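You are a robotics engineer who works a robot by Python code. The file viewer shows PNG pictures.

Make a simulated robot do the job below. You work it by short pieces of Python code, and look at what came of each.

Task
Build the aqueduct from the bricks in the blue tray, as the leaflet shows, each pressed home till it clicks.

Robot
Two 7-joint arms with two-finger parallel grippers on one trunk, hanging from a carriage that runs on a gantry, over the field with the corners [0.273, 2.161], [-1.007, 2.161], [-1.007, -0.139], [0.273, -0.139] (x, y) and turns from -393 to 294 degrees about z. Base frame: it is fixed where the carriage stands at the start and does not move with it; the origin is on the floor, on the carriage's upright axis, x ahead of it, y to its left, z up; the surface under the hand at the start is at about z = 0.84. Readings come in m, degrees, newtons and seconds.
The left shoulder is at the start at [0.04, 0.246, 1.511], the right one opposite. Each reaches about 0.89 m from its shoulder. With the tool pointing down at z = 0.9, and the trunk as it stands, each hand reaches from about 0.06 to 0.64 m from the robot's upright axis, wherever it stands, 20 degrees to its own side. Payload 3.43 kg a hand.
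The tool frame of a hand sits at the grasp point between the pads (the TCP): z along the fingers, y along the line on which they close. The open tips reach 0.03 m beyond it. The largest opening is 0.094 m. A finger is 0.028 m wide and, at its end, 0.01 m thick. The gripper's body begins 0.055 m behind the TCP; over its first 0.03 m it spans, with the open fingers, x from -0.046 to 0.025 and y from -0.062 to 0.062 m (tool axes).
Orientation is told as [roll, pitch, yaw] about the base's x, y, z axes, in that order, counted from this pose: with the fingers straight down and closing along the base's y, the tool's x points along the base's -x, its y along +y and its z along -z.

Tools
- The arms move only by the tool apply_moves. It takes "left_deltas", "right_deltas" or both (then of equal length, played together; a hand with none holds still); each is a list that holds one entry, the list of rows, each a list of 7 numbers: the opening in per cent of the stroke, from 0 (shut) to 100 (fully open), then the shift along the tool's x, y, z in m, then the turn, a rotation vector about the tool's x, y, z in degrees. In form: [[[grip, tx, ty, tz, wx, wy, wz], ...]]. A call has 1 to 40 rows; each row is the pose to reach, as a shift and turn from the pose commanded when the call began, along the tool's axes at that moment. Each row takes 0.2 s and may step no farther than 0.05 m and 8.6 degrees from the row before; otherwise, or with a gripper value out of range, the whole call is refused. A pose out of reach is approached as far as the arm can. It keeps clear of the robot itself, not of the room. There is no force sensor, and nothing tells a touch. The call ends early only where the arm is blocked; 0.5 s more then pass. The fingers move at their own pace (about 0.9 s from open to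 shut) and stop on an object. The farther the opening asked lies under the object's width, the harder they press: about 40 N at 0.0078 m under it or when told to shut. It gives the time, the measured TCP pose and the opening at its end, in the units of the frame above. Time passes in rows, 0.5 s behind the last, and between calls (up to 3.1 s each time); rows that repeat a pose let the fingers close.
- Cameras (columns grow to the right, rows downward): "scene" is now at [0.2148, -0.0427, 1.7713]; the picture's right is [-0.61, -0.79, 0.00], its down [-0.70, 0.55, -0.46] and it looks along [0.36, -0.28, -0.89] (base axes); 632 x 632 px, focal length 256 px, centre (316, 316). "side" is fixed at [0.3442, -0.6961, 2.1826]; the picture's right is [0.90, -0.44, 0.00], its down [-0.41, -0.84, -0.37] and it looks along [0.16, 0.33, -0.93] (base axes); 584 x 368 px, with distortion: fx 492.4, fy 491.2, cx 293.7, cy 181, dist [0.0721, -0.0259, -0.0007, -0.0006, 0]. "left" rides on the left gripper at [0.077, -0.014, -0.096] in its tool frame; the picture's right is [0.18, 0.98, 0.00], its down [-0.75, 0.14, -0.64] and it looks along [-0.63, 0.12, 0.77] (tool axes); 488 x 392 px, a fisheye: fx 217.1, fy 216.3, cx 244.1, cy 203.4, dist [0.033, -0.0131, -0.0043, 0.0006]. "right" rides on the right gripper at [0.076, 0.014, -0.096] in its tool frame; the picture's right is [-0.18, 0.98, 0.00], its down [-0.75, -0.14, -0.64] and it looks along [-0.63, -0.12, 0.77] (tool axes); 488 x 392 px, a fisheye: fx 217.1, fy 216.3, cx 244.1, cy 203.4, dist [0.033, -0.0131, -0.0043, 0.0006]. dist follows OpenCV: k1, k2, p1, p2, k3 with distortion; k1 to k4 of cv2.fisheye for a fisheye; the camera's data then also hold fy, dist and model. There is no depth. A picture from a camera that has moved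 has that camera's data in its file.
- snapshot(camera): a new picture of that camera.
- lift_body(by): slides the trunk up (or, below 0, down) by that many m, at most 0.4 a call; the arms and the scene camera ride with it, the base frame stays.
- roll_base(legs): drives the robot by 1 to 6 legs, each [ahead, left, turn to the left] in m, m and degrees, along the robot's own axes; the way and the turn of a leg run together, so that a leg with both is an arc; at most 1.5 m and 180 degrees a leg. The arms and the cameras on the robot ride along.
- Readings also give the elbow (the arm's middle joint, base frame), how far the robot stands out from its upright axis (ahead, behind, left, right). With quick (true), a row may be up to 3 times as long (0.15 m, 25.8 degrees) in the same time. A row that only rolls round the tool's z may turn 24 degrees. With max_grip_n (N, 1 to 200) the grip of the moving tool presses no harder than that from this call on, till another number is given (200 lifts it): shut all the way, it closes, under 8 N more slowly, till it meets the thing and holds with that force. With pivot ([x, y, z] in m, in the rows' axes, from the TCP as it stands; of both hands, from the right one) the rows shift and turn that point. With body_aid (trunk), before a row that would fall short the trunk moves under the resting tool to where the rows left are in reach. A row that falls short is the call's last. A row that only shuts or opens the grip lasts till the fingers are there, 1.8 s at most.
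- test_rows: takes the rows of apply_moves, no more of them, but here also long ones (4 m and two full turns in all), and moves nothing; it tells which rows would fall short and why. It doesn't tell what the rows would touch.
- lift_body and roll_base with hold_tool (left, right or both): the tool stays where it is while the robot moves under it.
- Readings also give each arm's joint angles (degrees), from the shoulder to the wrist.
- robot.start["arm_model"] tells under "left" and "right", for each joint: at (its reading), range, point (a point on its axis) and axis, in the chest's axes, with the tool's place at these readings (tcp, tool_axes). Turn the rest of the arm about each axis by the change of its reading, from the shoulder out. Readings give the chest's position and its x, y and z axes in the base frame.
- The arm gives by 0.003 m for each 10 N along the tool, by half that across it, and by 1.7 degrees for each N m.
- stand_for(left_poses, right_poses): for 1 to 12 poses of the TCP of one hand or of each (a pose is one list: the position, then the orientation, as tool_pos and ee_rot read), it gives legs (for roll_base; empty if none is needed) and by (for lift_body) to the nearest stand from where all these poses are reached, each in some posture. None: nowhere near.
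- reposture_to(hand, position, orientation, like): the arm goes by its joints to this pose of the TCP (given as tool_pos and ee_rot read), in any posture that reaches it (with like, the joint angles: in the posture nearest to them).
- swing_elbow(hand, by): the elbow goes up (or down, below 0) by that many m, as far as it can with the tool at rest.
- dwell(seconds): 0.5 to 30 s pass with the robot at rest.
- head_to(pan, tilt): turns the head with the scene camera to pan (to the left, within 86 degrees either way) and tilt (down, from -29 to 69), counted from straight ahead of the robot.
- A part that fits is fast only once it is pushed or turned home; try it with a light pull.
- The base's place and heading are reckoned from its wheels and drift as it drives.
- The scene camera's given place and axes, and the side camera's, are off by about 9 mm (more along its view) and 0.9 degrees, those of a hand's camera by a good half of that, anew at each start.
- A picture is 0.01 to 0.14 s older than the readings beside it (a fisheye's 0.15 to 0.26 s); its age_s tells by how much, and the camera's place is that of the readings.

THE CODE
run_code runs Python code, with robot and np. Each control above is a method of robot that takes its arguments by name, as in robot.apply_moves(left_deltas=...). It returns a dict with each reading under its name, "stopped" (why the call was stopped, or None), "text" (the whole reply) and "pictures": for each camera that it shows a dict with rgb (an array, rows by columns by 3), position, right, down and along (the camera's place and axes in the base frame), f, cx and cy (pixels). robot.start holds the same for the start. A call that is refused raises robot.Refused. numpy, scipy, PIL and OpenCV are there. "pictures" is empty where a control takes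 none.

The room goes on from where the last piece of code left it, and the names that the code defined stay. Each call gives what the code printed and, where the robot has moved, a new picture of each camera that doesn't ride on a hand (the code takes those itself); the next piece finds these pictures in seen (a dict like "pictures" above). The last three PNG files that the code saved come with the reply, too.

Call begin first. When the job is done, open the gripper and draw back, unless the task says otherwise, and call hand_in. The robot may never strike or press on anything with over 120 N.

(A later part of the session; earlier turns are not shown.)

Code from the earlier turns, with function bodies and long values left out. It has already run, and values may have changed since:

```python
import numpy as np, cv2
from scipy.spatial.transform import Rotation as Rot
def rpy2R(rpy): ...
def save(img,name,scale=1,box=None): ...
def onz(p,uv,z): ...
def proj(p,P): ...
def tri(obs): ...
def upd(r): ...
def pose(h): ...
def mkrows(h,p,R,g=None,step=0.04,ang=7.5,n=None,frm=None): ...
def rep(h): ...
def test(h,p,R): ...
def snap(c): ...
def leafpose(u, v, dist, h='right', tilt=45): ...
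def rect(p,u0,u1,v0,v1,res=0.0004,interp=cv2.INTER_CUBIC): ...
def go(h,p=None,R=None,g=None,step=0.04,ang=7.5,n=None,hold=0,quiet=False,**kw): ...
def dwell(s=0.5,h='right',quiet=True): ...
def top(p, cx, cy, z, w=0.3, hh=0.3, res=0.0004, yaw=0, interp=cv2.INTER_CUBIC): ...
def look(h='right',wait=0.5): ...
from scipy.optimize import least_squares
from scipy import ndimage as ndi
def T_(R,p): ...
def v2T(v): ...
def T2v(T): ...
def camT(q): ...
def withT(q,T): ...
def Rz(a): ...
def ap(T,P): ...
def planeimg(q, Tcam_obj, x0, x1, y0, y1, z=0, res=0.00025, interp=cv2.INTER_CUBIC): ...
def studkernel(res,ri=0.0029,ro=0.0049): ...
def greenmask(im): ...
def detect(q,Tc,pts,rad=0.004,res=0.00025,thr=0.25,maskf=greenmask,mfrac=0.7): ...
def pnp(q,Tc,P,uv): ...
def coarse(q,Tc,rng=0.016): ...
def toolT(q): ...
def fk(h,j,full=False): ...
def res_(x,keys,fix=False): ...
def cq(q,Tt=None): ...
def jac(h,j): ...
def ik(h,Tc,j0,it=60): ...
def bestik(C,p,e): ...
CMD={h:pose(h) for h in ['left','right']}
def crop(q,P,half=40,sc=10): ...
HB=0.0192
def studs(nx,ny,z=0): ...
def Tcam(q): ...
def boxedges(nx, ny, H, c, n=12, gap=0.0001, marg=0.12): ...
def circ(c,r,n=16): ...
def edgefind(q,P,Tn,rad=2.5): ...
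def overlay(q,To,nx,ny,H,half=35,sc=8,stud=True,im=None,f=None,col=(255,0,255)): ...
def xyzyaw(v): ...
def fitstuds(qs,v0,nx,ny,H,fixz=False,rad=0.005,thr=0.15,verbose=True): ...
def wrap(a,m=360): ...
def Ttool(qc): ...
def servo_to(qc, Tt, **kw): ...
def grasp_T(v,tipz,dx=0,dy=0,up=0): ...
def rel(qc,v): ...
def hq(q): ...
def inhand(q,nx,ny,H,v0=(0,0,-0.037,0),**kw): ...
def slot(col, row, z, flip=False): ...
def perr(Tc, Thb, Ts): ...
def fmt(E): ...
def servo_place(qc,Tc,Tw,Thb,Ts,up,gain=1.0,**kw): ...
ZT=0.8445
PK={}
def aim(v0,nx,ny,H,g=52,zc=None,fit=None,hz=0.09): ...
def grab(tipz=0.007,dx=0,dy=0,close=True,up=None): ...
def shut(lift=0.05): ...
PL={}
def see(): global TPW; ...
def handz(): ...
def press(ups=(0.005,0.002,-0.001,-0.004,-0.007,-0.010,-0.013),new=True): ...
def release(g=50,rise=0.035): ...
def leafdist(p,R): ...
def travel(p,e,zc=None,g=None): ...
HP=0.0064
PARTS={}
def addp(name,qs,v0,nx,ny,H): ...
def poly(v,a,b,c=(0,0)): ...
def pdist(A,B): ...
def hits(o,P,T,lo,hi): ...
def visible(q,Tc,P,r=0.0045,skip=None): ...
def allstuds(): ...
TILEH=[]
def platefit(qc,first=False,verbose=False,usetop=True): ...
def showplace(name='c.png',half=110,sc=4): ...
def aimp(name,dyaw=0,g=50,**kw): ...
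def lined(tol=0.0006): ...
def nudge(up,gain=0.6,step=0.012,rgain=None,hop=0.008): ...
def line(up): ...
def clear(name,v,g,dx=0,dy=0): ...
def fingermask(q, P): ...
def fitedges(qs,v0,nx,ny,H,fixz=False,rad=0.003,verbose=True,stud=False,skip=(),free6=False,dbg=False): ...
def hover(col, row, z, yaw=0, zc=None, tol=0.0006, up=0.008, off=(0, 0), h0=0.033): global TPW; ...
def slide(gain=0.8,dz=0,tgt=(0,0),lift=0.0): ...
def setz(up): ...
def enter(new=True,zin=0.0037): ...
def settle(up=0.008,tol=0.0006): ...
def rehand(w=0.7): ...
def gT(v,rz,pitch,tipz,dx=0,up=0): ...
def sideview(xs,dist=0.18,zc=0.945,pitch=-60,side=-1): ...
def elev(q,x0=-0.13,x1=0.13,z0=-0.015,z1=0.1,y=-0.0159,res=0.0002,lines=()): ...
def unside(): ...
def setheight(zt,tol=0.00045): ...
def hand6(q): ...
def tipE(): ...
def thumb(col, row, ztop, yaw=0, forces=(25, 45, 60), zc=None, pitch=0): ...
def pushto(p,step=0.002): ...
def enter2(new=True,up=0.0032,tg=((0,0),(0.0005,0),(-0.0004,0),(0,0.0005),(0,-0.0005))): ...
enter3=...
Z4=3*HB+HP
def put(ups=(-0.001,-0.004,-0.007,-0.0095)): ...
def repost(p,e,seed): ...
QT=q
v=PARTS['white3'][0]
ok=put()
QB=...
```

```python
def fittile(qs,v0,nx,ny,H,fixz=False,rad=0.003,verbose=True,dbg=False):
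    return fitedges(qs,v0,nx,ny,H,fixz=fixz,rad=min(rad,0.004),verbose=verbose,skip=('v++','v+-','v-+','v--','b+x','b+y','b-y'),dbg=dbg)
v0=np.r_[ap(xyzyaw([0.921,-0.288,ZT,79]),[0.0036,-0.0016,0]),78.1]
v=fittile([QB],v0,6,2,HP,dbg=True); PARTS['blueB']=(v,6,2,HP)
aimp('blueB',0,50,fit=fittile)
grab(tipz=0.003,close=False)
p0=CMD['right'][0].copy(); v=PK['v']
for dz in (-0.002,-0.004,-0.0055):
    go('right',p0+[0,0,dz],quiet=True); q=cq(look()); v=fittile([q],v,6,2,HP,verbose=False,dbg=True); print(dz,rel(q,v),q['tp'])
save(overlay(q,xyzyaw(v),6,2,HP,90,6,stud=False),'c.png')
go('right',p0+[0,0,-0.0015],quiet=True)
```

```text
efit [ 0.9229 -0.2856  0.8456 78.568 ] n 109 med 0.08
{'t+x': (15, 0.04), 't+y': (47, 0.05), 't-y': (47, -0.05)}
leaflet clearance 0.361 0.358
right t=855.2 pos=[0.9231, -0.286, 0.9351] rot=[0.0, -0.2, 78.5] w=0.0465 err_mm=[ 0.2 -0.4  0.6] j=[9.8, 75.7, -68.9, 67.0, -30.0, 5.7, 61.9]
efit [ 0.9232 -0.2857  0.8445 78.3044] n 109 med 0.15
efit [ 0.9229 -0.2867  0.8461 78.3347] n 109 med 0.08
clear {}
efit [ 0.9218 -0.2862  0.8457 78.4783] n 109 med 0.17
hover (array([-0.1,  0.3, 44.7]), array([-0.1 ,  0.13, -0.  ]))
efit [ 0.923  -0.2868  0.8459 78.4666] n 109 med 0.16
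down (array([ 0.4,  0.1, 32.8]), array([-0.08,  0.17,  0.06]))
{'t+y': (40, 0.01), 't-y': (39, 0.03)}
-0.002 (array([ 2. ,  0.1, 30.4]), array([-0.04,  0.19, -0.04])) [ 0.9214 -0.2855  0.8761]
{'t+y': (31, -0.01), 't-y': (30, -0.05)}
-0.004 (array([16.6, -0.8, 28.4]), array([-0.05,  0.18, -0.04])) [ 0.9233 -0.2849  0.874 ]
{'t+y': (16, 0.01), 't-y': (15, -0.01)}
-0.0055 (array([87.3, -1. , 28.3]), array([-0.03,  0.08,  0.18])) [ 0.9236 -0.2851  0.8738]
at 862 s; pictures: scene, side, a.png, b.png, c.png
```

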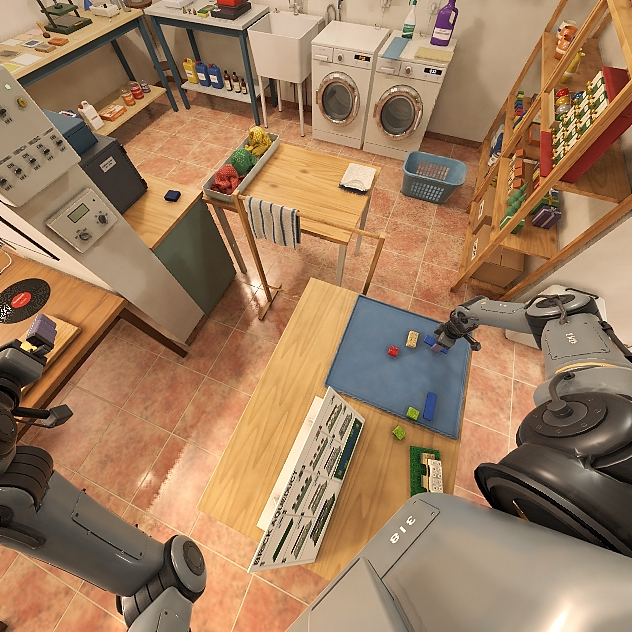

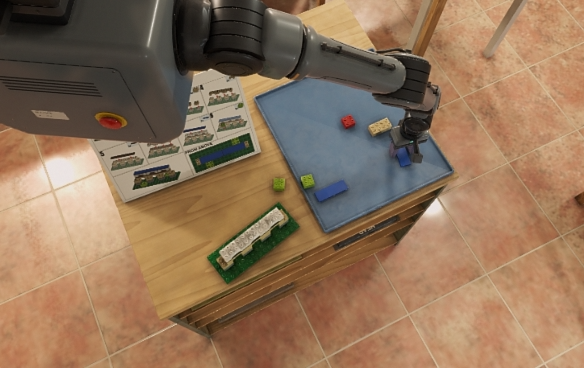

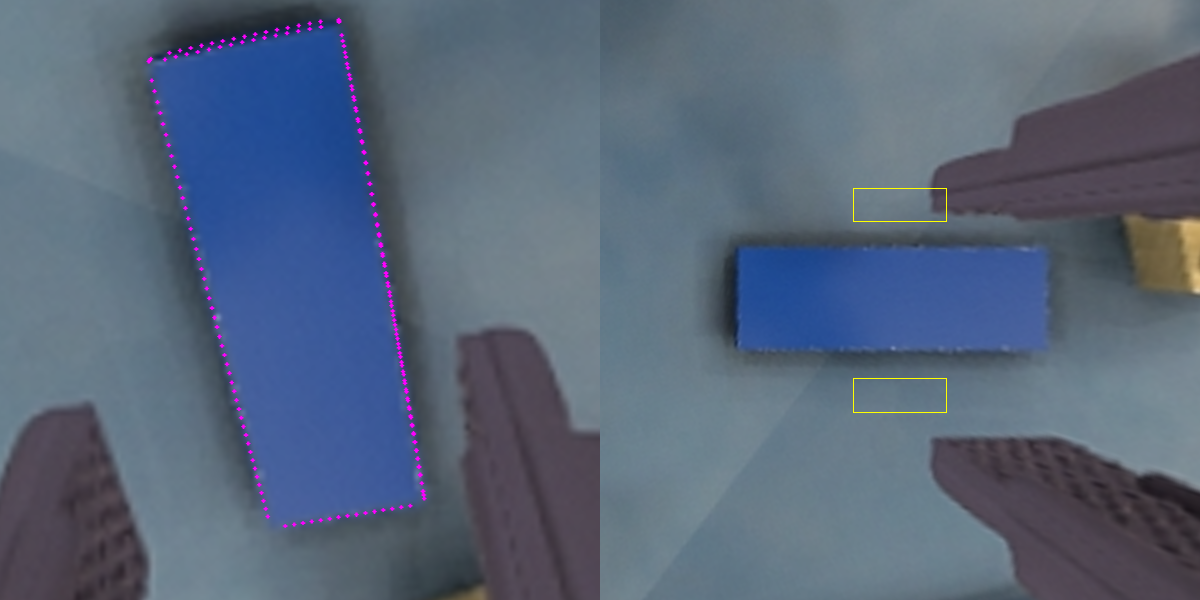

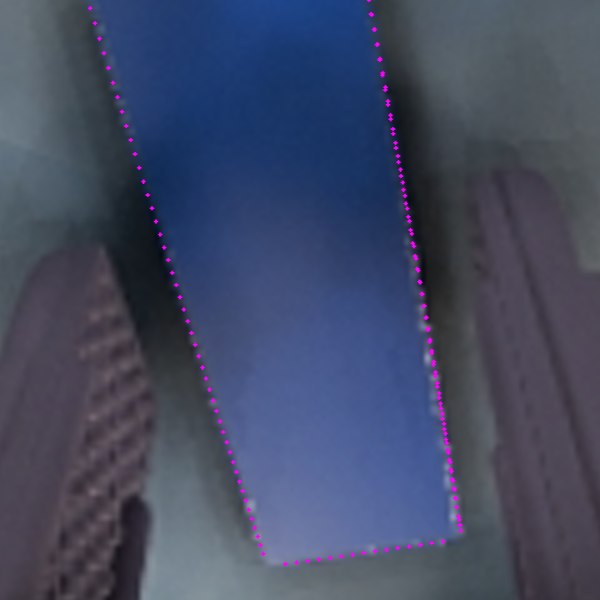

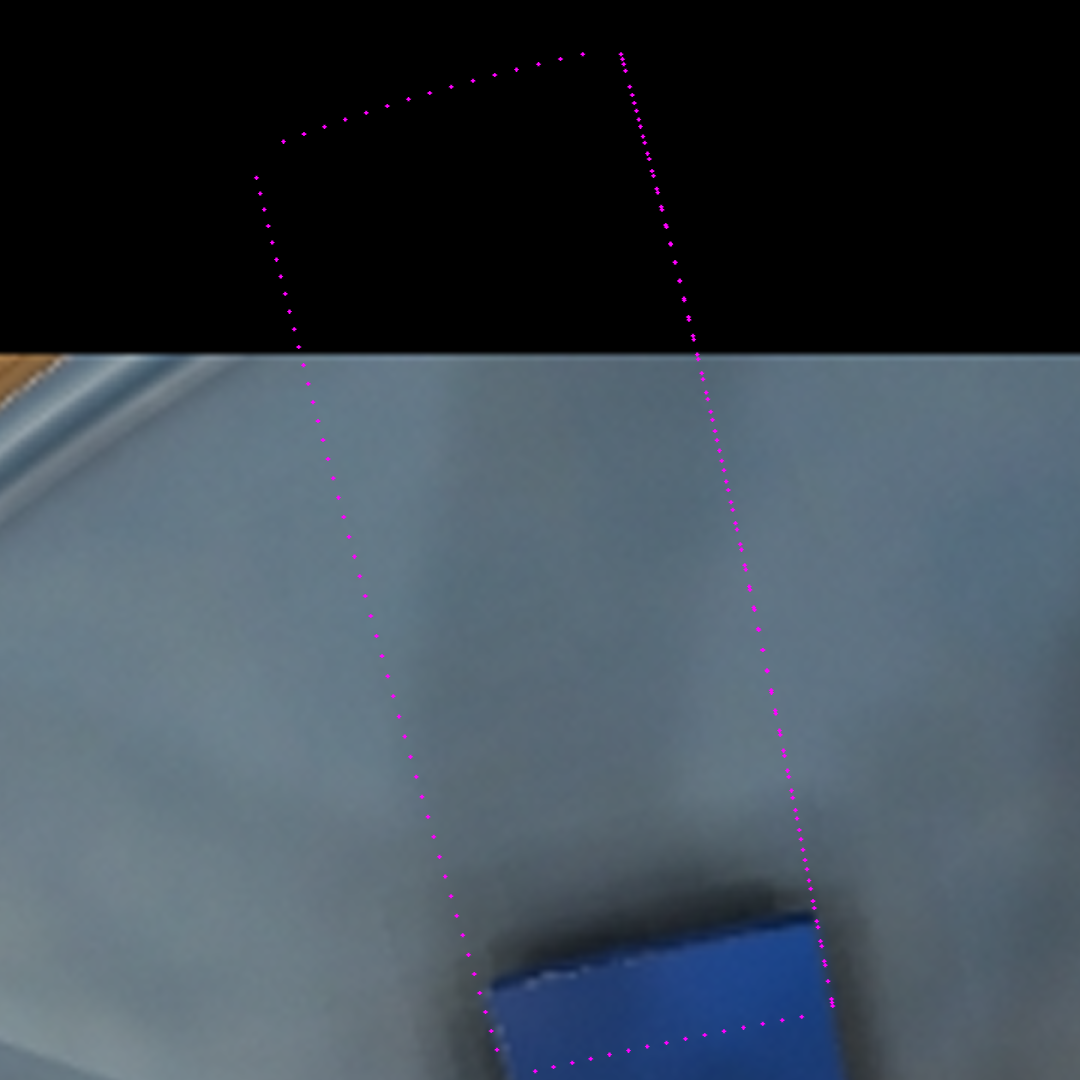

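```python
def edgepol(q,P,Tn,Out,chan,rad):
    # steepest fall of the channel going outward
    uv=proj(q,P); t=proj(q,P+Tn*1e-4)-uv; t/=np.linalg.norm(t,axis=1,keepdims=True); n=np.c_[t[:,1],-t[:,0]]
    n*=np.sign(((proj(q,P+Out*1e-4)-uv)*n).sum(1))[:,None]
    s=np.arange(-rad-0.75,rad+0.76,0.125); img=q['rgb'].astype(np.float32)@np.array(chan,np.float32); prof=0
    for o in (-1,0,1):
        m=(uv[:,None]+s[None,:,None]*n[:,None]+o*t[:,None]).astype(np.float32)
        prof=prof+cv2.remap(img,m[...,0],m[...,1],cv2.INTER_CUBIC)/3
    g=prof[:,:-12]-prof[:,12:]; ss=s[6:-6]; g=ndi.gaussian_filter1d(g,1.5,axis=1)
    k=g.argmax(1); gm=g[np.arange(len(k)),k]
    return uv+n*ss[k][:,None],n,(k>0)&(k<len(ss)-1)&(gm>5),gm
TILECH={'t+x':(0,-1,1),'t-x':(0,-1,1),'t+y':(0,-1,1),'t-y':(0,-1,1)}
def fittile(qs,v0,nx,ny,H,fixz=False,rad=0.003,verbose=True,dbg=False,skip=()):
    v=np.array(v0,float); q=qs[0]
    for it,rp in enumerate([max(3,min(rad,0.005)/0.0008),2.5,1.5,1.5]):
        T=xyzyaw(v); obs=[]
        for P,Tn,nm in boxedges(nx,ny,H,[0,0,1]):
            if nm in skip: continue
            out=np.zeros(3); out[0 if nm[2]=='x' else 1]=1 if nm[1]=='+' else -1
            vis=fingermask(q,ap(T,P)); P,Tn=P[vis],Tn[vis]
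            if not len(P): continue
            uv,n,ok,gm=edgepol(q,ap(T,P),Tn@T[:3,:3].T,out@T[:3,:3].T,TILECH[nm],rp)
            obs.append((P[ok],uv[ok],n[ok],np.full(ok.sum(),1.0 if nm[2]=='x' else 0.5),np.array([nm]*ok.sum())))
        P,uv,n,w,nm=[np.concatenate([o[i] for o in obs]) for i in range(5)]
        def f(x):
            x=x.copy()
            if fixz: x[2]=v0[2]
            return np.r_[((proj(q,ap(xyzyaw(x),P))-uv)*n).sum(1)*w,(x[:3]-np.array(v0[:3]))*30]
        s=least_squares(f,v,loss='cauchy',f_scale=0.4 if it else 1.5,x_scale=[1e-3,1e-3,1e-3,1]); v=s.x.copy()
        if fixz: v[2]=v0[2]
    if verbose or dbg: r=s.fun[:-3]/w; print('tfit',np.round(v,4),{k:(int((nm==k).sum()),round(float(np.median(r[nm==k])),2)) for k in np.unique(nm).tolist()})
    return v
PK['fit']=fittile
v=fittile([q],PK['v'],6,2,HP); print('at contact',rel(q,v))
q=cq(look()); v=fittile([q],PK['v'],6,2,HP); print(rel(q,v)); PK['v']=v
save(overlay(q,xyzyaw(v),6,2,HP,85,6,stud=False),'c.png')
```

```text
tfit [ 0.9226 -0.286   0.8433 78.1853] {'t+y': (47, -0.0), 't-x': (15, 0.02), 't-y': (47, 0.0)}
at contact (array([ 0.7, -0.7, 30.5]), array([-0.03,  0.08,  0.32]))
tfit [ 0.9228 -0.2852  0.8439 78.1495] {'t+x': (11, -0.08), 't+y': (47, 0.19), 't-x': (15, -0.44), 't-y': (47, 0.19)}
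(array([ 0. , -0. , 32.2]), array([-0.07,  0.14,  0.35]))
at 862 s; pictures: scene, side, c.png
```

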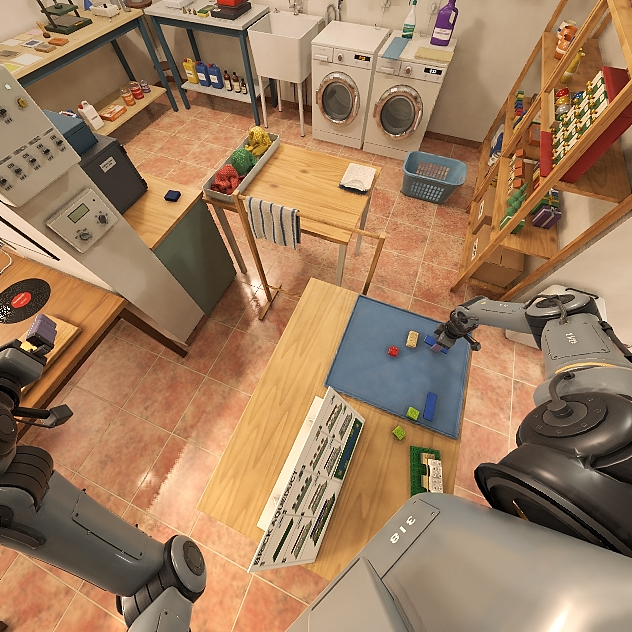

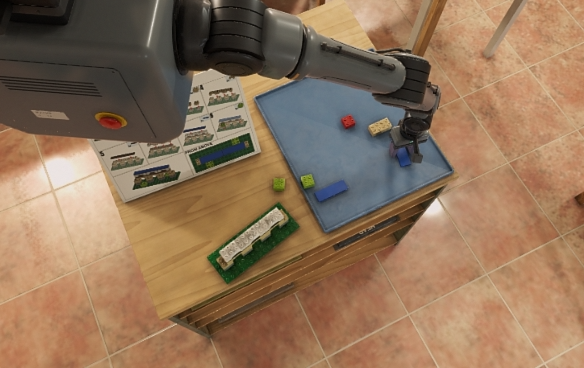

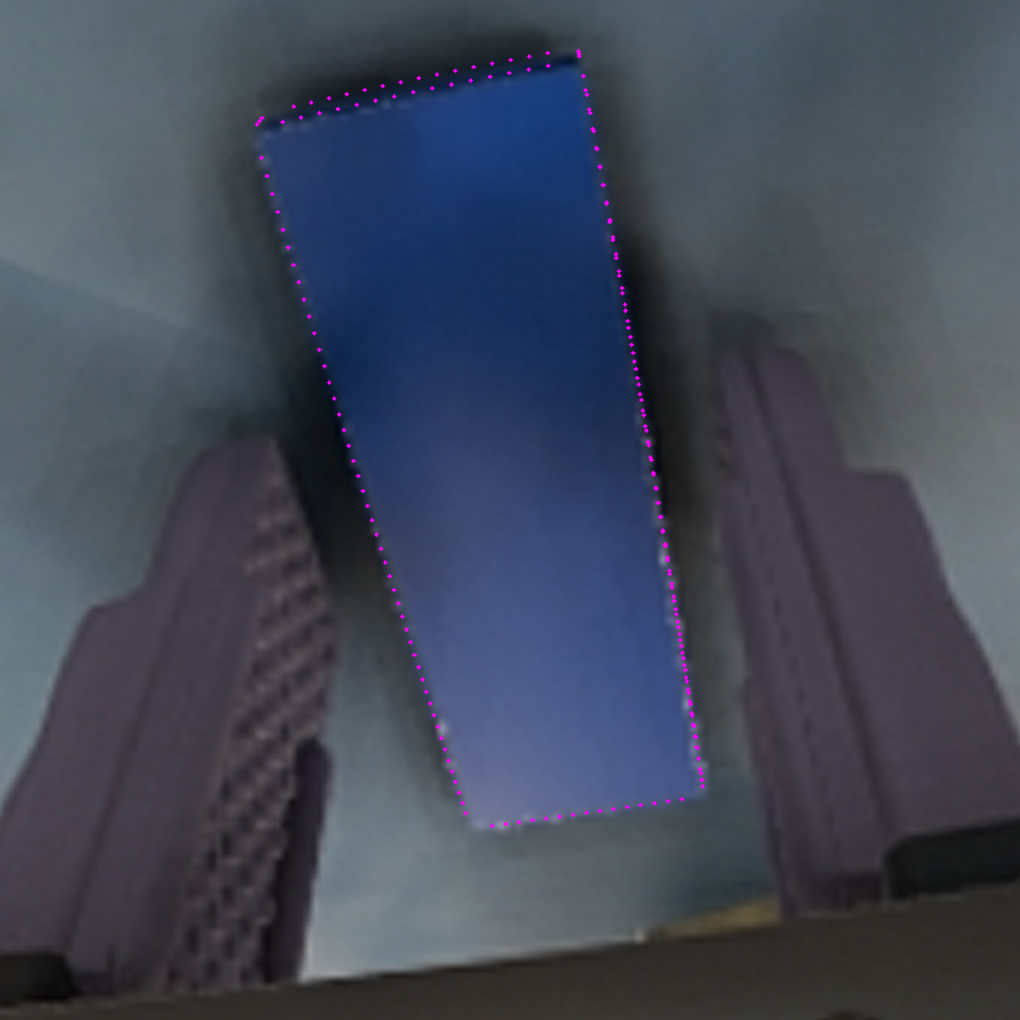

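```python
TILECH={'t+x':(0,-1,1),'t-x':(0,0.5,0.5),'t+y':(0,-0.5,1),'t-y':(0,-0.5,1)}
v=fittile([q],PK['v'],6,2,HP); print(rel(q,v))
go('right',p0+[0,0,-0.005],quiet=True); qc_=cq(look()); vc=fittile([qc_],v,6,2,HP); print('contact',rel(qc_,vc)); ZC=rel(qc_,vc)[0][2]/1000
go('right',p0+[0,0,-0.002],quiet=True); PK['v']=vc
setheight(ZC+0.0013,0.0005)
```

```text
tfit [ 0.9227 -0.2849  0.8444 78.3717] {'t+y': (47, -0.0), 't-x': (15, -0.01), 't-y': (47, 0.0)}
(array([-0.3, -0.2, 31.8]), array([-0.07,  0.14,  0.13]))
tfit [ 0.9224 -0.2853  0.8452 78.3526] {'t+y': (47, 0.01), 't-x': (15, 0.0), 't-y': (47, -0.0)}
contact (array([ 0.1, -1.1, 29.4]), array([-0.12,  0.08,  0.16]))
(array([-0.4, -0.2, 31. ]), array([-0.03,  0.2 ,  0.13]))
at 864 s; pictures: scene, side
```

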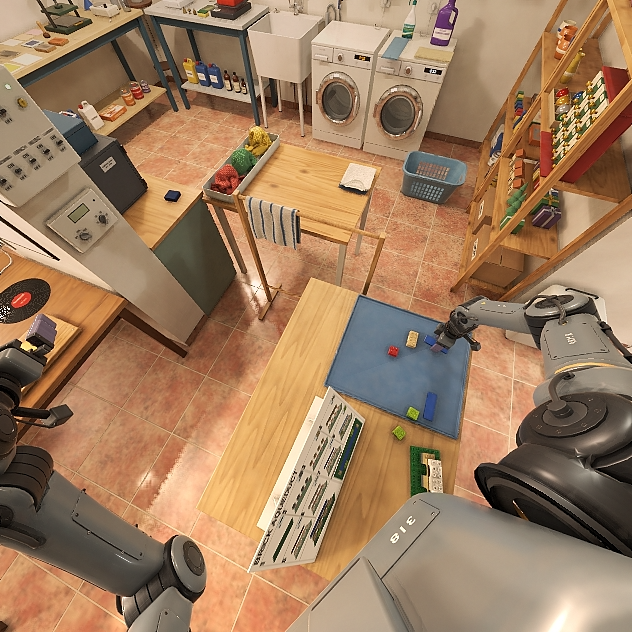

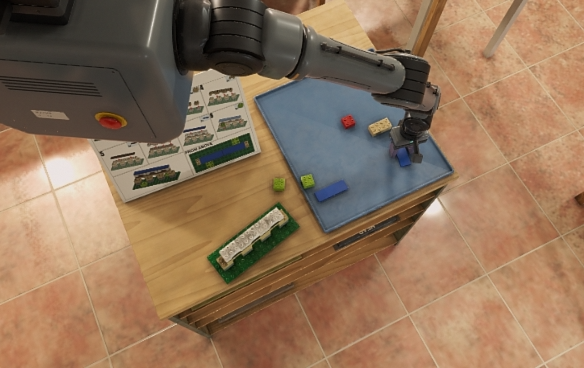

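```python
HT=HP+1e-9; TILEH.append(HT); PK['H']=HT; Z5=Z4+HB
shut(); del PARTS['blueB']
print(fmt(PK['Thb']))
hover(10.5,2.5,Z5,yaw=0,zc=1.01,h0=0.022)
v0=np.r_[PK['Thb'][:3,3],-0.2]
fittile([hq(PL['q'])],v0,6,2,HT); fittile([hq(PL['q'])],v0,6,2,HT,fixz=True)
save(overlay(hq(PL['q']),PK['Thb'],6,2,HT,85,6,stud=False),'d.png')
```

```text
width 0.0305
tfit [ 0.0005 -0.0012 -0.0318  0.1589] {'t+y': (14, 0.01), 't-x': (4, 0.02), 't-y': (20, 0.0)}
tfit [ 0.0003 -0.001  -0.031   0.2439] {'t+y': (14, 0.22), 't-x': (3, 0.07), 't-y': (21, 0.11)}
pre xyz_mm=[  0.48   0.22 -30.96] rpy=[ 0.03 -0.2  -0.13] w 0.0305
xyz_mm=[  0.38  -0.59 -30.96] rpy=[0.   0.   0.12]
leaflet clearance 0.196 0.197
right t=872.2 pos=[0.456, -0.3356, 0.9819] rot=[0.1, 0.0, 13.3] w=0.0305 err_mm=[-1.5 -1.7 -1.2] j=[-17.7, 65.0, -97.9, 120.3, 40.0, -49.2, 107.5]
plate n 33 of 33 top 8 rej 0 rms 0.11 [ 0.4115 -0.3459  0.8507] [-0.01  0.09 13.25]
xyz_mm=[-2.38 -0.85 21.  ] rpy=[ 0.15 -0.08  0.15]
xyz_mm=[ 0.92  0.44 10.4 ] rpy=[ 0.07 -0.09 -0.34]
xyz_mm=[ 0.93 -0.23  8.82] rpy=[ 0.08 -0.08 -0.38] 24
xyz_mm=[ 0.49 -0.82  8.43] rpy=[-0.45 -0.16  0.2 ] 24
xyz_mm=[0.47 0.42 6.6 ] rpy=[ 0.11 -0.07  0.11] 24
final xyz_mm=[0.47 0.42 6.6 ] rpy=[ 0.11 -0.07  0.11]
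tfit [-0.0007 -0.0001 -0.0303 -0.2598] {'t+y': (15, 0.12), 't-x': (8, -0.04), 't-y': (28, 0.08)}
tfit [-0.0006 -0.0002 -0.031  -0.2938] {'t+y': (15, -0.11), 't-x': (8, -0.01), 't-y': (26, -0.02)}
at 880 s; pictures: scene, side, b.png, c.png, d.png
```

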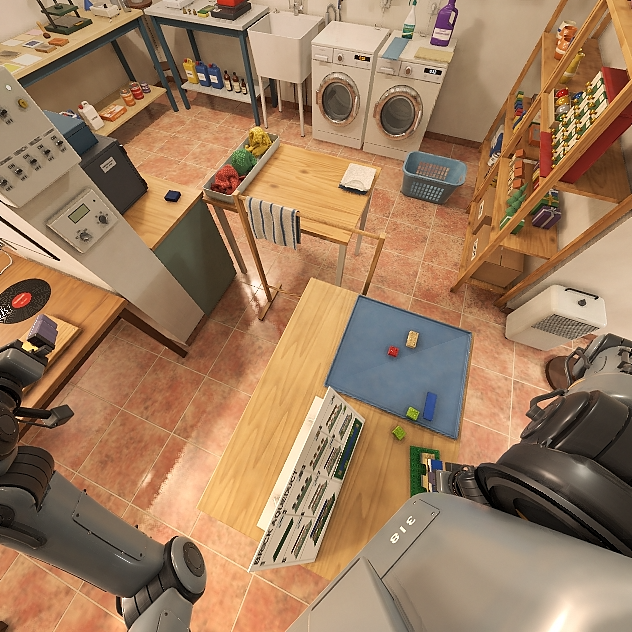

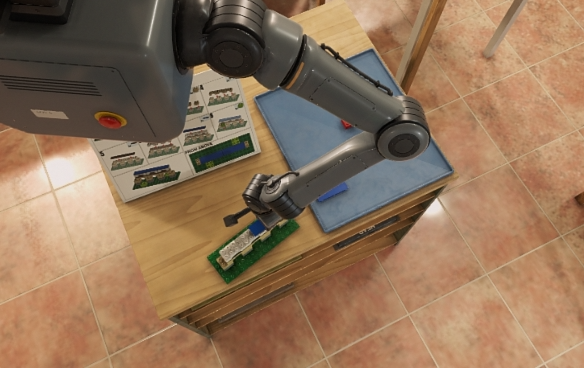

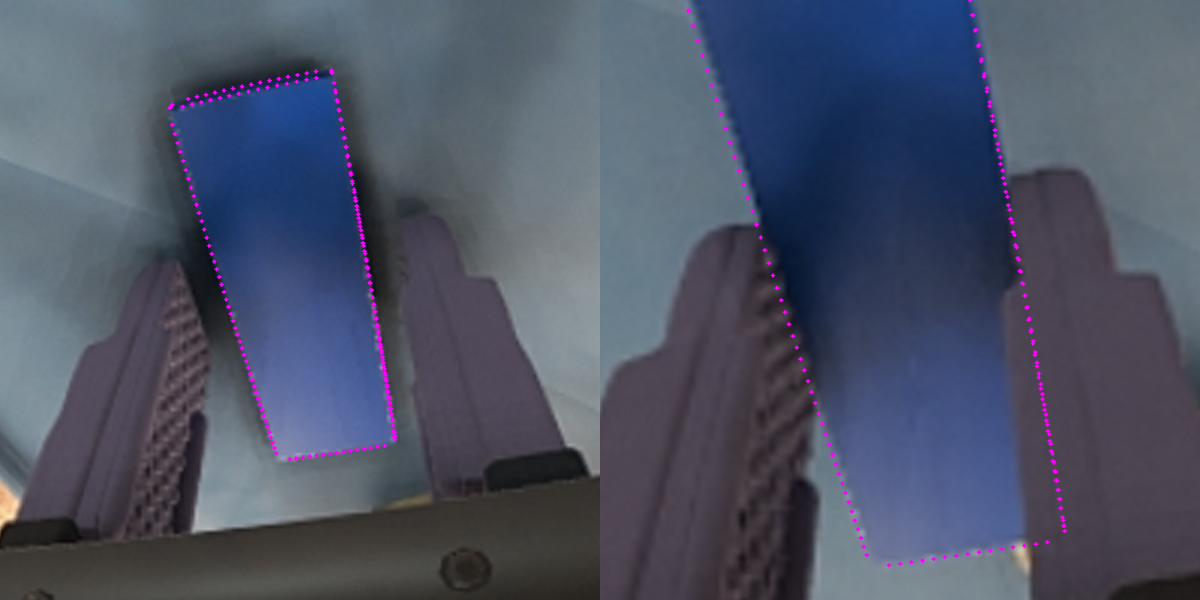

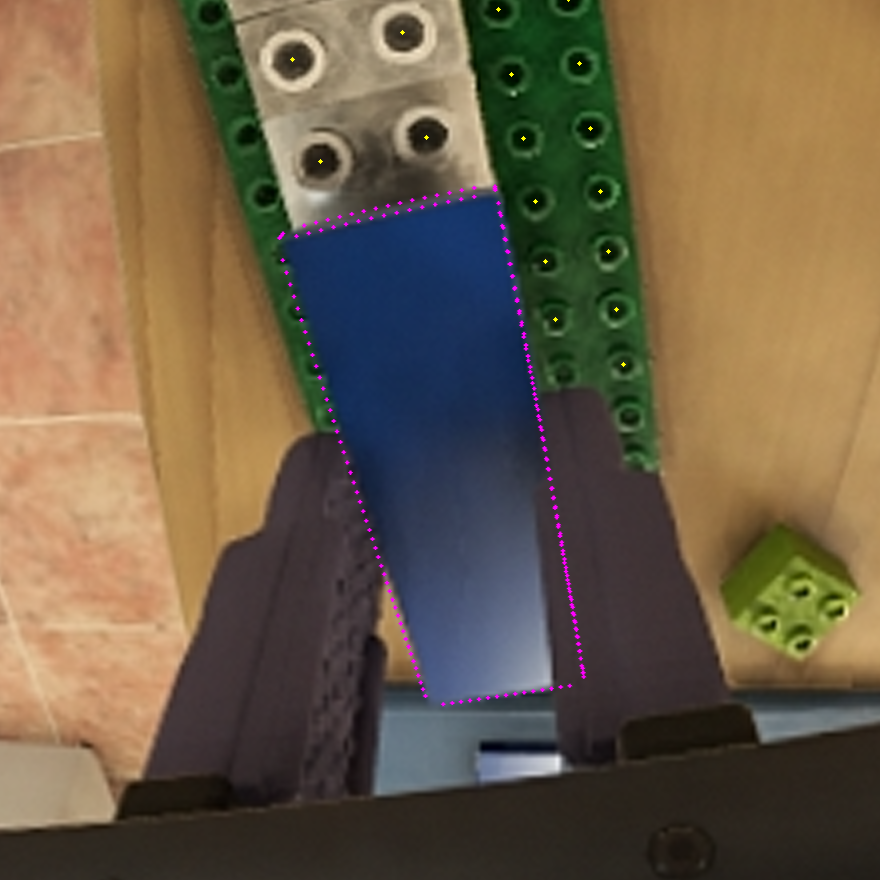

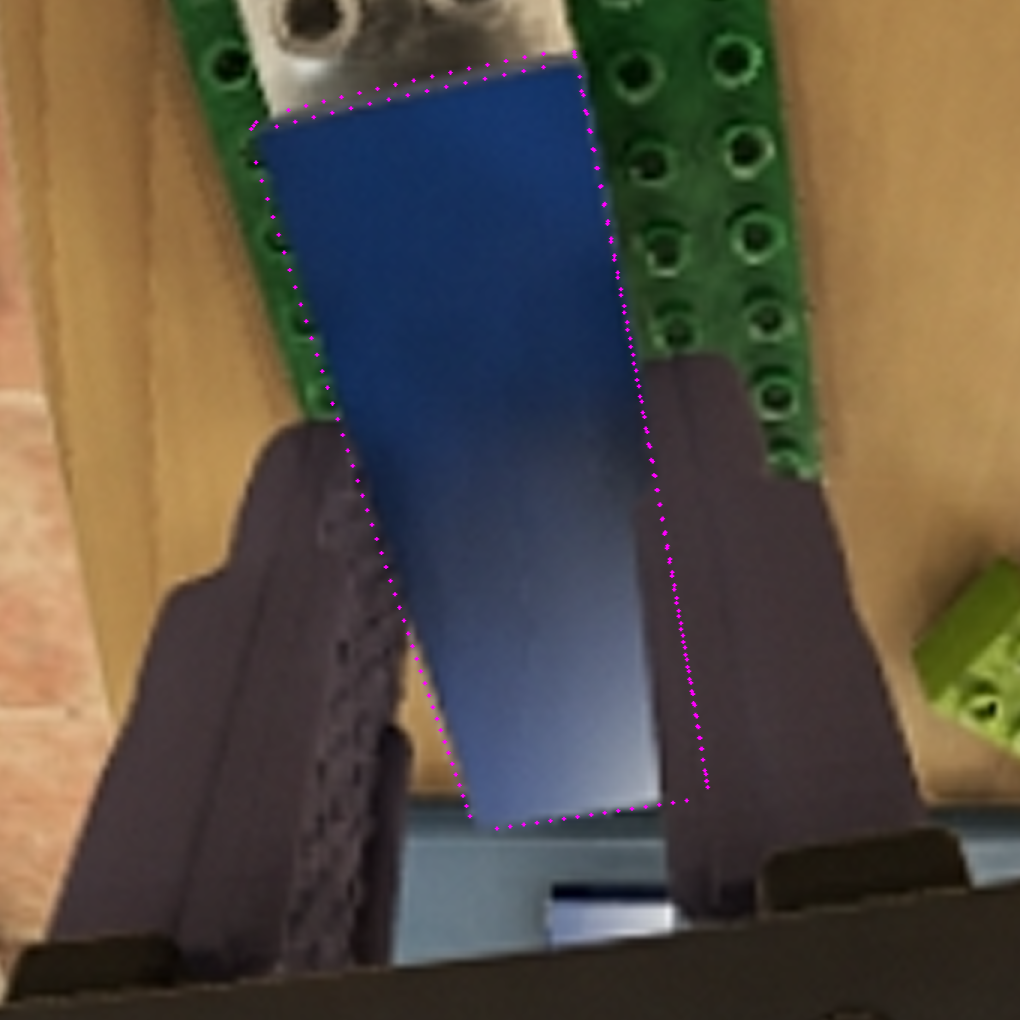

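```python
PK['Thb']=xyzyaw([0.00055,-0.0002,-0.031,-0.27]); PL['E']=perr(PL['Tc'],PK['Thb'],PL['Ts']); print(fmt(PL['E']))
if abs(Rot.from_matrix(PL['E'][:3,:3]).as_euler('xyz',degrees=True)[2])>0.3: settle()
PL['p0']=CMD['right'][0].copy(); PL['z0']=PL['E'][2,3]
ok=enter3(); print(ok)
if ok: press((0.0,-0.003,-0.006,-0.008),new=False); showplace()
```

```text
xyz_mm=[0.64 0.81 6.56] rpy=[ 0.11 -0.07 -0.28]
cmd   3.0 F~   5N xyz_mm=[0.05 0.12 4.41] rpy=[ 0.13 -0.01 -0.2 ]
cmd   3.0 F~   5N xyz_mm=[0.05 0.14 4.39] rpy=[ 0.13 -0.02 -0.18]
cmd   1.0 F~  10N xyz_mm=[0.06 0.1  4.13] rpy=[ 0.16 -0.04 -0.19]
cmd   3.0 F~   4N xyz_mm=[0.05 0.12 4.14] rpy=[ 0.14 -0.05 -0.18]
cmd   3.0 F~   4N xyz_mm=[0.05 0.12 4.17] rpy=[ 0.16 -0.05 -0.17]
cmd   3.0 F~   4N xyz_mm=[0.06 0.16 4.16] rpy=[ 0.15 -0.05 -0.14]
cmd   3.0 F~   4N xyz_mm=[0.06 0.12 4.11] rpy=[ 0.17 -0.04 -0.14]
cmd   3.0 F~   4N xyz_mm=[0.06 0.1  4.09] rpy=[ 0.19 -0.04 -0.15]
cmd   1.0 F~  10N xyz_mm=[0.06 0.08 4.07] rpy=[ 0.18 -0.03 -0.16]
cmd   3.0 F~   4N xyz_mm=[0.06 0.09 4.08] rpy=[ 0.17 -0.04 -0.15]
cmd   3.0 F~   4N xyz_mm=[0.05 0.1  4.09] rpy=[ 0.18 -0.05 -0.14]
cmd   3.0 F~   4N xyz_mm=[0.05 0.12 4.14] rpy=[ 0.15 -0.04 -0.13]
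cmd   3.0 F~   4N xyz_mm=[0.04 0.11 4.12] rpy=[ 0.19 -0.04 -0.13]
cmd   3.0 F~   4N xyz_mm=[0.04 0.15 4.16] rpy=[ 0.14 -0.03 -0.11]
cmd   1.0 F~  10N xyz_mm=[0.04 0.2  4.14] rpy=[ 0.12 -0.01 -0.07]
cmd   3.0 F~   4N xyz_mm=[0.05 0.19 4.13] rpy=[ 0.12 -0.01 -0.08]
cmd   3.0 F~   4N xyz_mm=[0.04 0.16 4.18] rpy=[ 0.13  0.   -0.1 ]
cmd   3.0 F~   4N xyz_mm=[0.03 0.16 4.14] rpy=[ 0.13  0.   -0.1 ]
cmd   3.0 F~   4N xyz_mm=[0.04 0.15 4.16] rpy=[ 0.05 -0.   -0.11]
cmd   3.0 F~   4N xyz_mm=[0.04 0.2  4.19] rpy=[ 0.12 -0.04 -0.07]
cmd   1.0 F~  11N xyz_mm=[0.04 0.14 4.16] rpy=[ 0.14 -0.03 -0.1 ]
cmd   3.0 F~   4N xyz_mm=[0.03 0.15 4.15] rpy=[ 0.16 -0.04 -0.1 ]
cmd   3.0 F~   4N xyz_mm=[0.03 0.2  4.2 ] rpy=[ 0.11 -0.03 -0.06]
cmd   3.0 F~   4N xyz_mm=[0.03 0.19 4.21] rpy=[ 0.12 -0.03 -0.06]
cmd   3.0 F~   4N xyz_mm=[0.03 0.17 4.17] rpy=[ 0.12 -0.04 -0.07]
cmd   3.0 F~   4N xyz_mm=[0.03 0.19 4.17] rpy=[ 0.12 -0.05 -0.06]
cmd   1.0 F~  10N xyz_mm=[0.04 0.12 4.1 ] rpy=[ 0.23 -0.04 -0.11]
cmd   3.0 F~   4N xyz_mm=[0.04 0.17 4.11] rpy=[ 0.19 -0.05 -0.07]
False
at 915 s; pictures: scene, side
```

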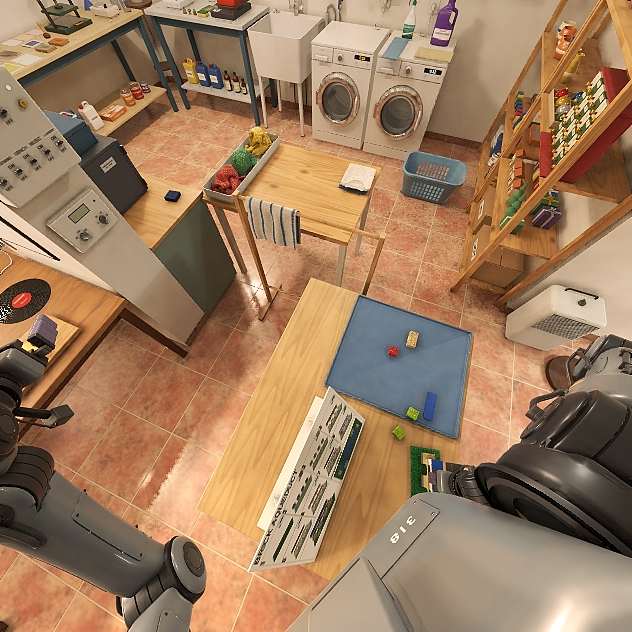

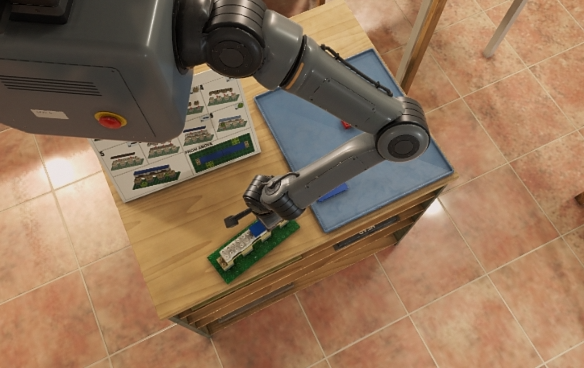

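```python
print(np.round(PL['Tw'][:3,3],4))
for up in (-0.001,-0.004,-0.006,-0.008):
    E=setz(up)
showplace()
```

```text
[ 0.4115 -0.3475  0.8512]
cmd  -1.0 F~  17N xyz_mm=[0.04 0.19 3.99] rpy=[ 0.12 -0.05 -0.04]
cmd  -4.0 F~  26N xyz_mm=[0.03 0.16 3.89] rpy=[ 0.14 -0.04 -0.07]
cmd  -6.0 F~  32N xyz_mm=[0.03 0.12 3.7 ] rpy=[ 0.16 -0.03 -0.09]
cmd  -8.0 F~  37N xyz_mm=[0.01 0.1  3.18] rpy=[ 0.18  0.11 -0.1 ]
at 919 s; pictures: scene, side, c.png
```

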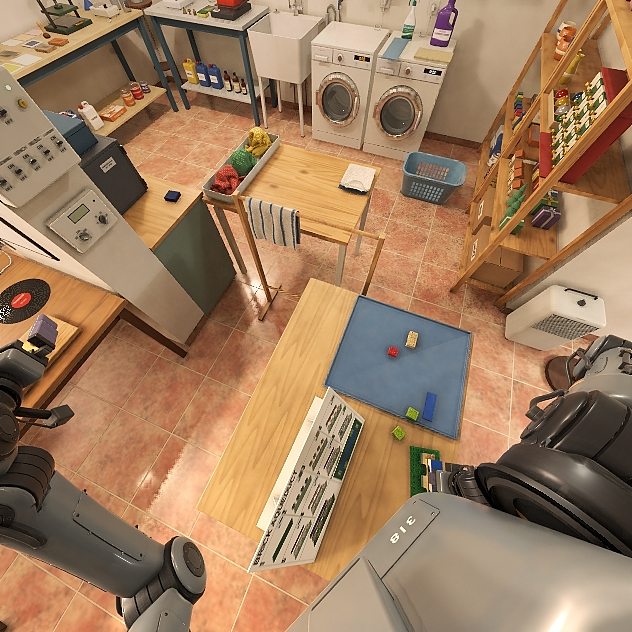

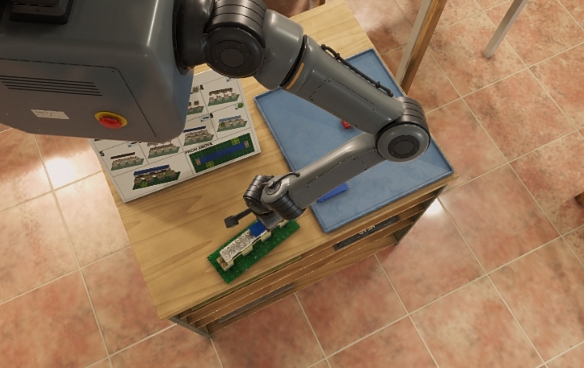

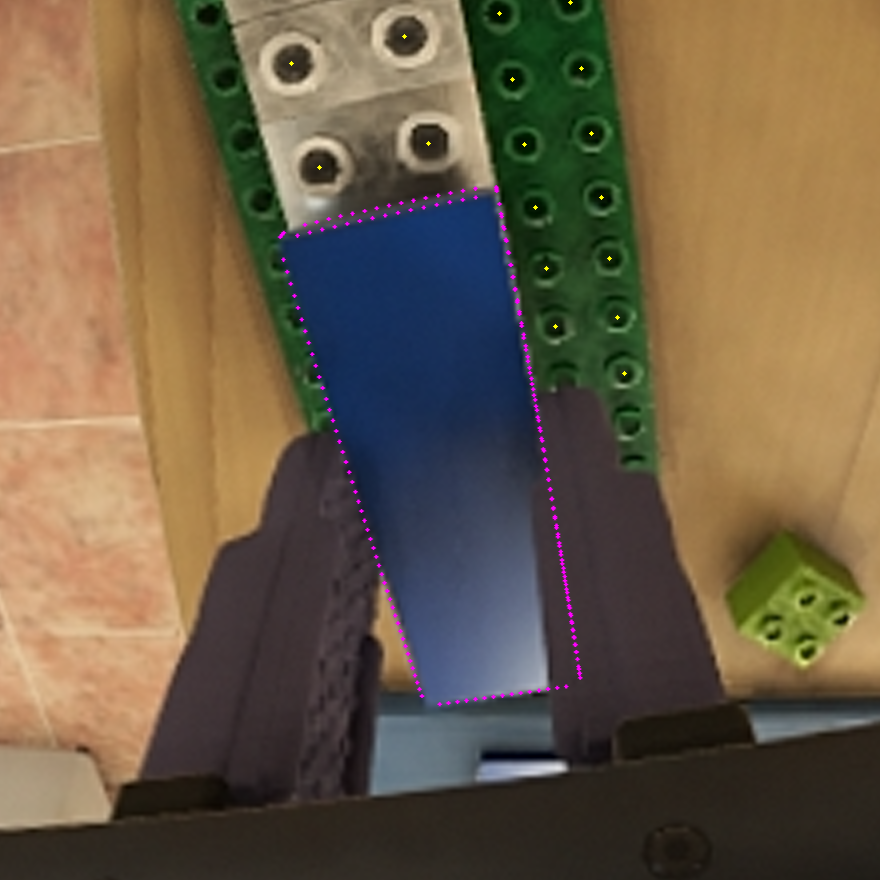

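```python
release()
thumb(10.5,2.5,Z5+HP,0,(20,30,40,50,60))
```

```text
plate n 43 of 57 top 8 rej 2 rms 0.14 [ 0.4129 -0.3466  0.851 ] [ 0.09  0.08 13.11]
tfit [-0.0012  0.0005  0.0043  0.1383] {'t+x': (15, 0.12), 't+y': (47, -0.13), 't-x': (10, 0.09), 't-y': (47, -0.14)}
tfit [0.0018 0.0002 0.     0.4488] {'t+x': (15, -0.12), 't+y': (47, -0.5), 't-x': (15, -0.13), 't-y': (43, -0.76)}
leaflet clearance 0.196 0.196
right t=925.1 pos=[0.4599, -0.3351, 0.9807] rot=[0.3, 0.2, 13.4] w=0.0 err_mm=[ 1.7 -0.2  0.9] j=[-16.2, 65.5, -98.7, 119.8, 38.3, -48.8, 109.4]
tip at [-1.64  0.61  5.23]
F~ 17 tip [-1.67  0.46  2.83]
F~ 29 tip [-1.67  0.46  2.78]
F~ 30 tip [-1.69  0.49 -0.03]
F~ 40 tip [-1.69  0.53 -0.11]
F~ 49 tip [-1.69  0.46 -0.18]
F~ 59 tip [-1.7   0.43 -0.23]
at 937 s; pictures: scene, side, d.png
```

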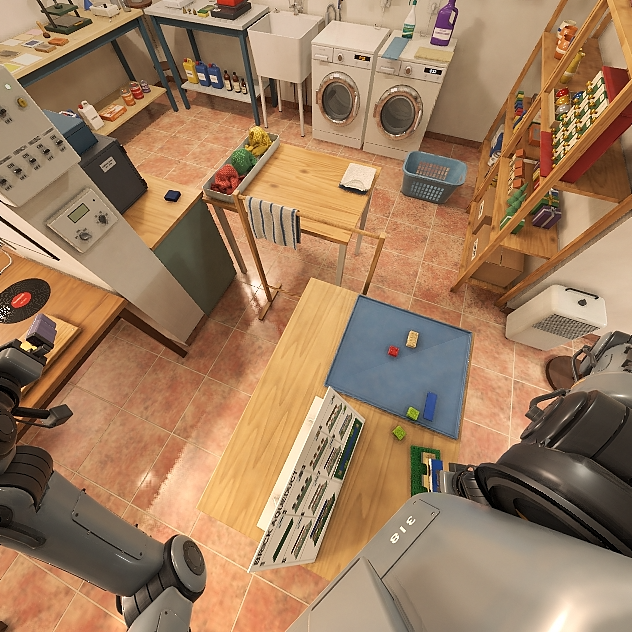

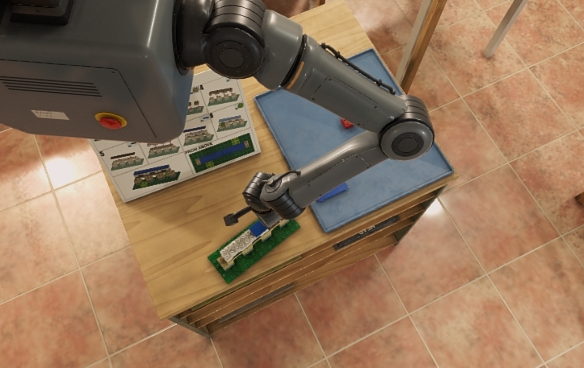

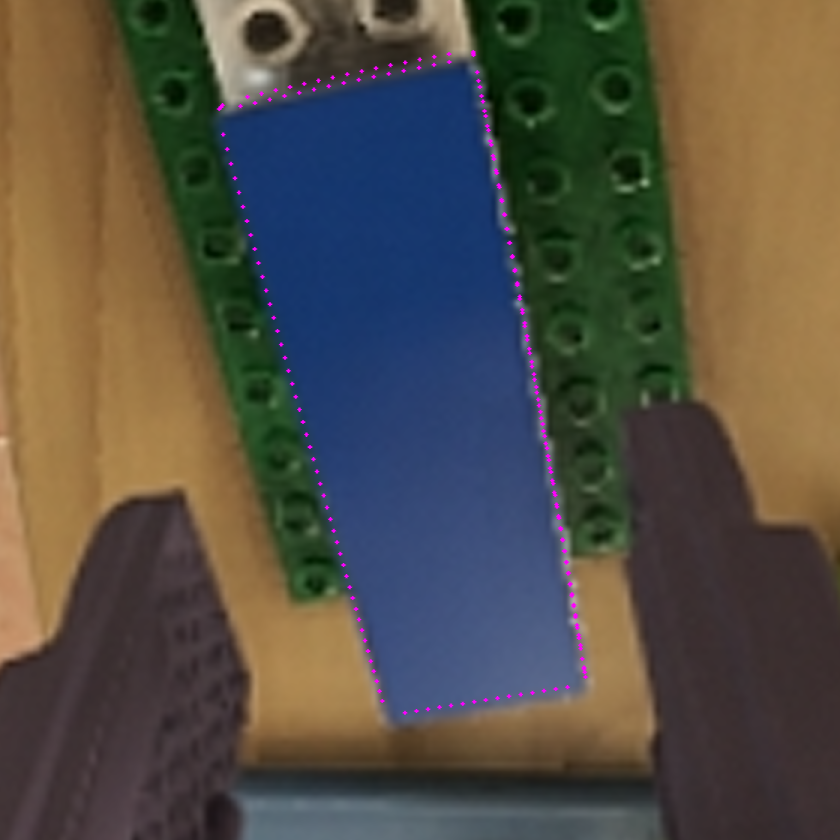

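```python
travel([0.678,-0.307,0.9345],[0,0,180],zc=1.01,g=50)
q=cq(look()); save(top(q,0.678,-0.307,ZT+HP,0.16,0.1,0.0002,yaw=180),'c.png')
v=fittile([q],[0.677,-0.307,ZT,180],6,2,HT,rad=0.005); PARTS['blueA']=(v,6,2,HT); PK.update(q=q,v=v,nx=6,ny=2,H=HT,fit=fittile)
print(clear('blueA',v,50)); save(overlay(q,xyzyaw(v),6,2,HT,70,6,stud=False),'a.png')
```

```text
leaflet clearance 0.196 0.188
right t=944.3 pos=[0.6788, -0.3071, 0.9355] rot=[0.1, -0.2, -179.9] w=0.047 err_mm=[ 0.8 -0.1  1. ] j=[1.6, 80.8, -88.0, 105.4, -4.2, -24.5, -29.1]
tfit [  0.675   -0.3061   0.8441 180.067 ] {'t+x': (15, 0.1), 't+y': (47, -0.13), 't-x': (15, -0.0), 't-y': (47, -0.13)}
{}
at 945 s; pictures: scene, side, c.png, a.png
```

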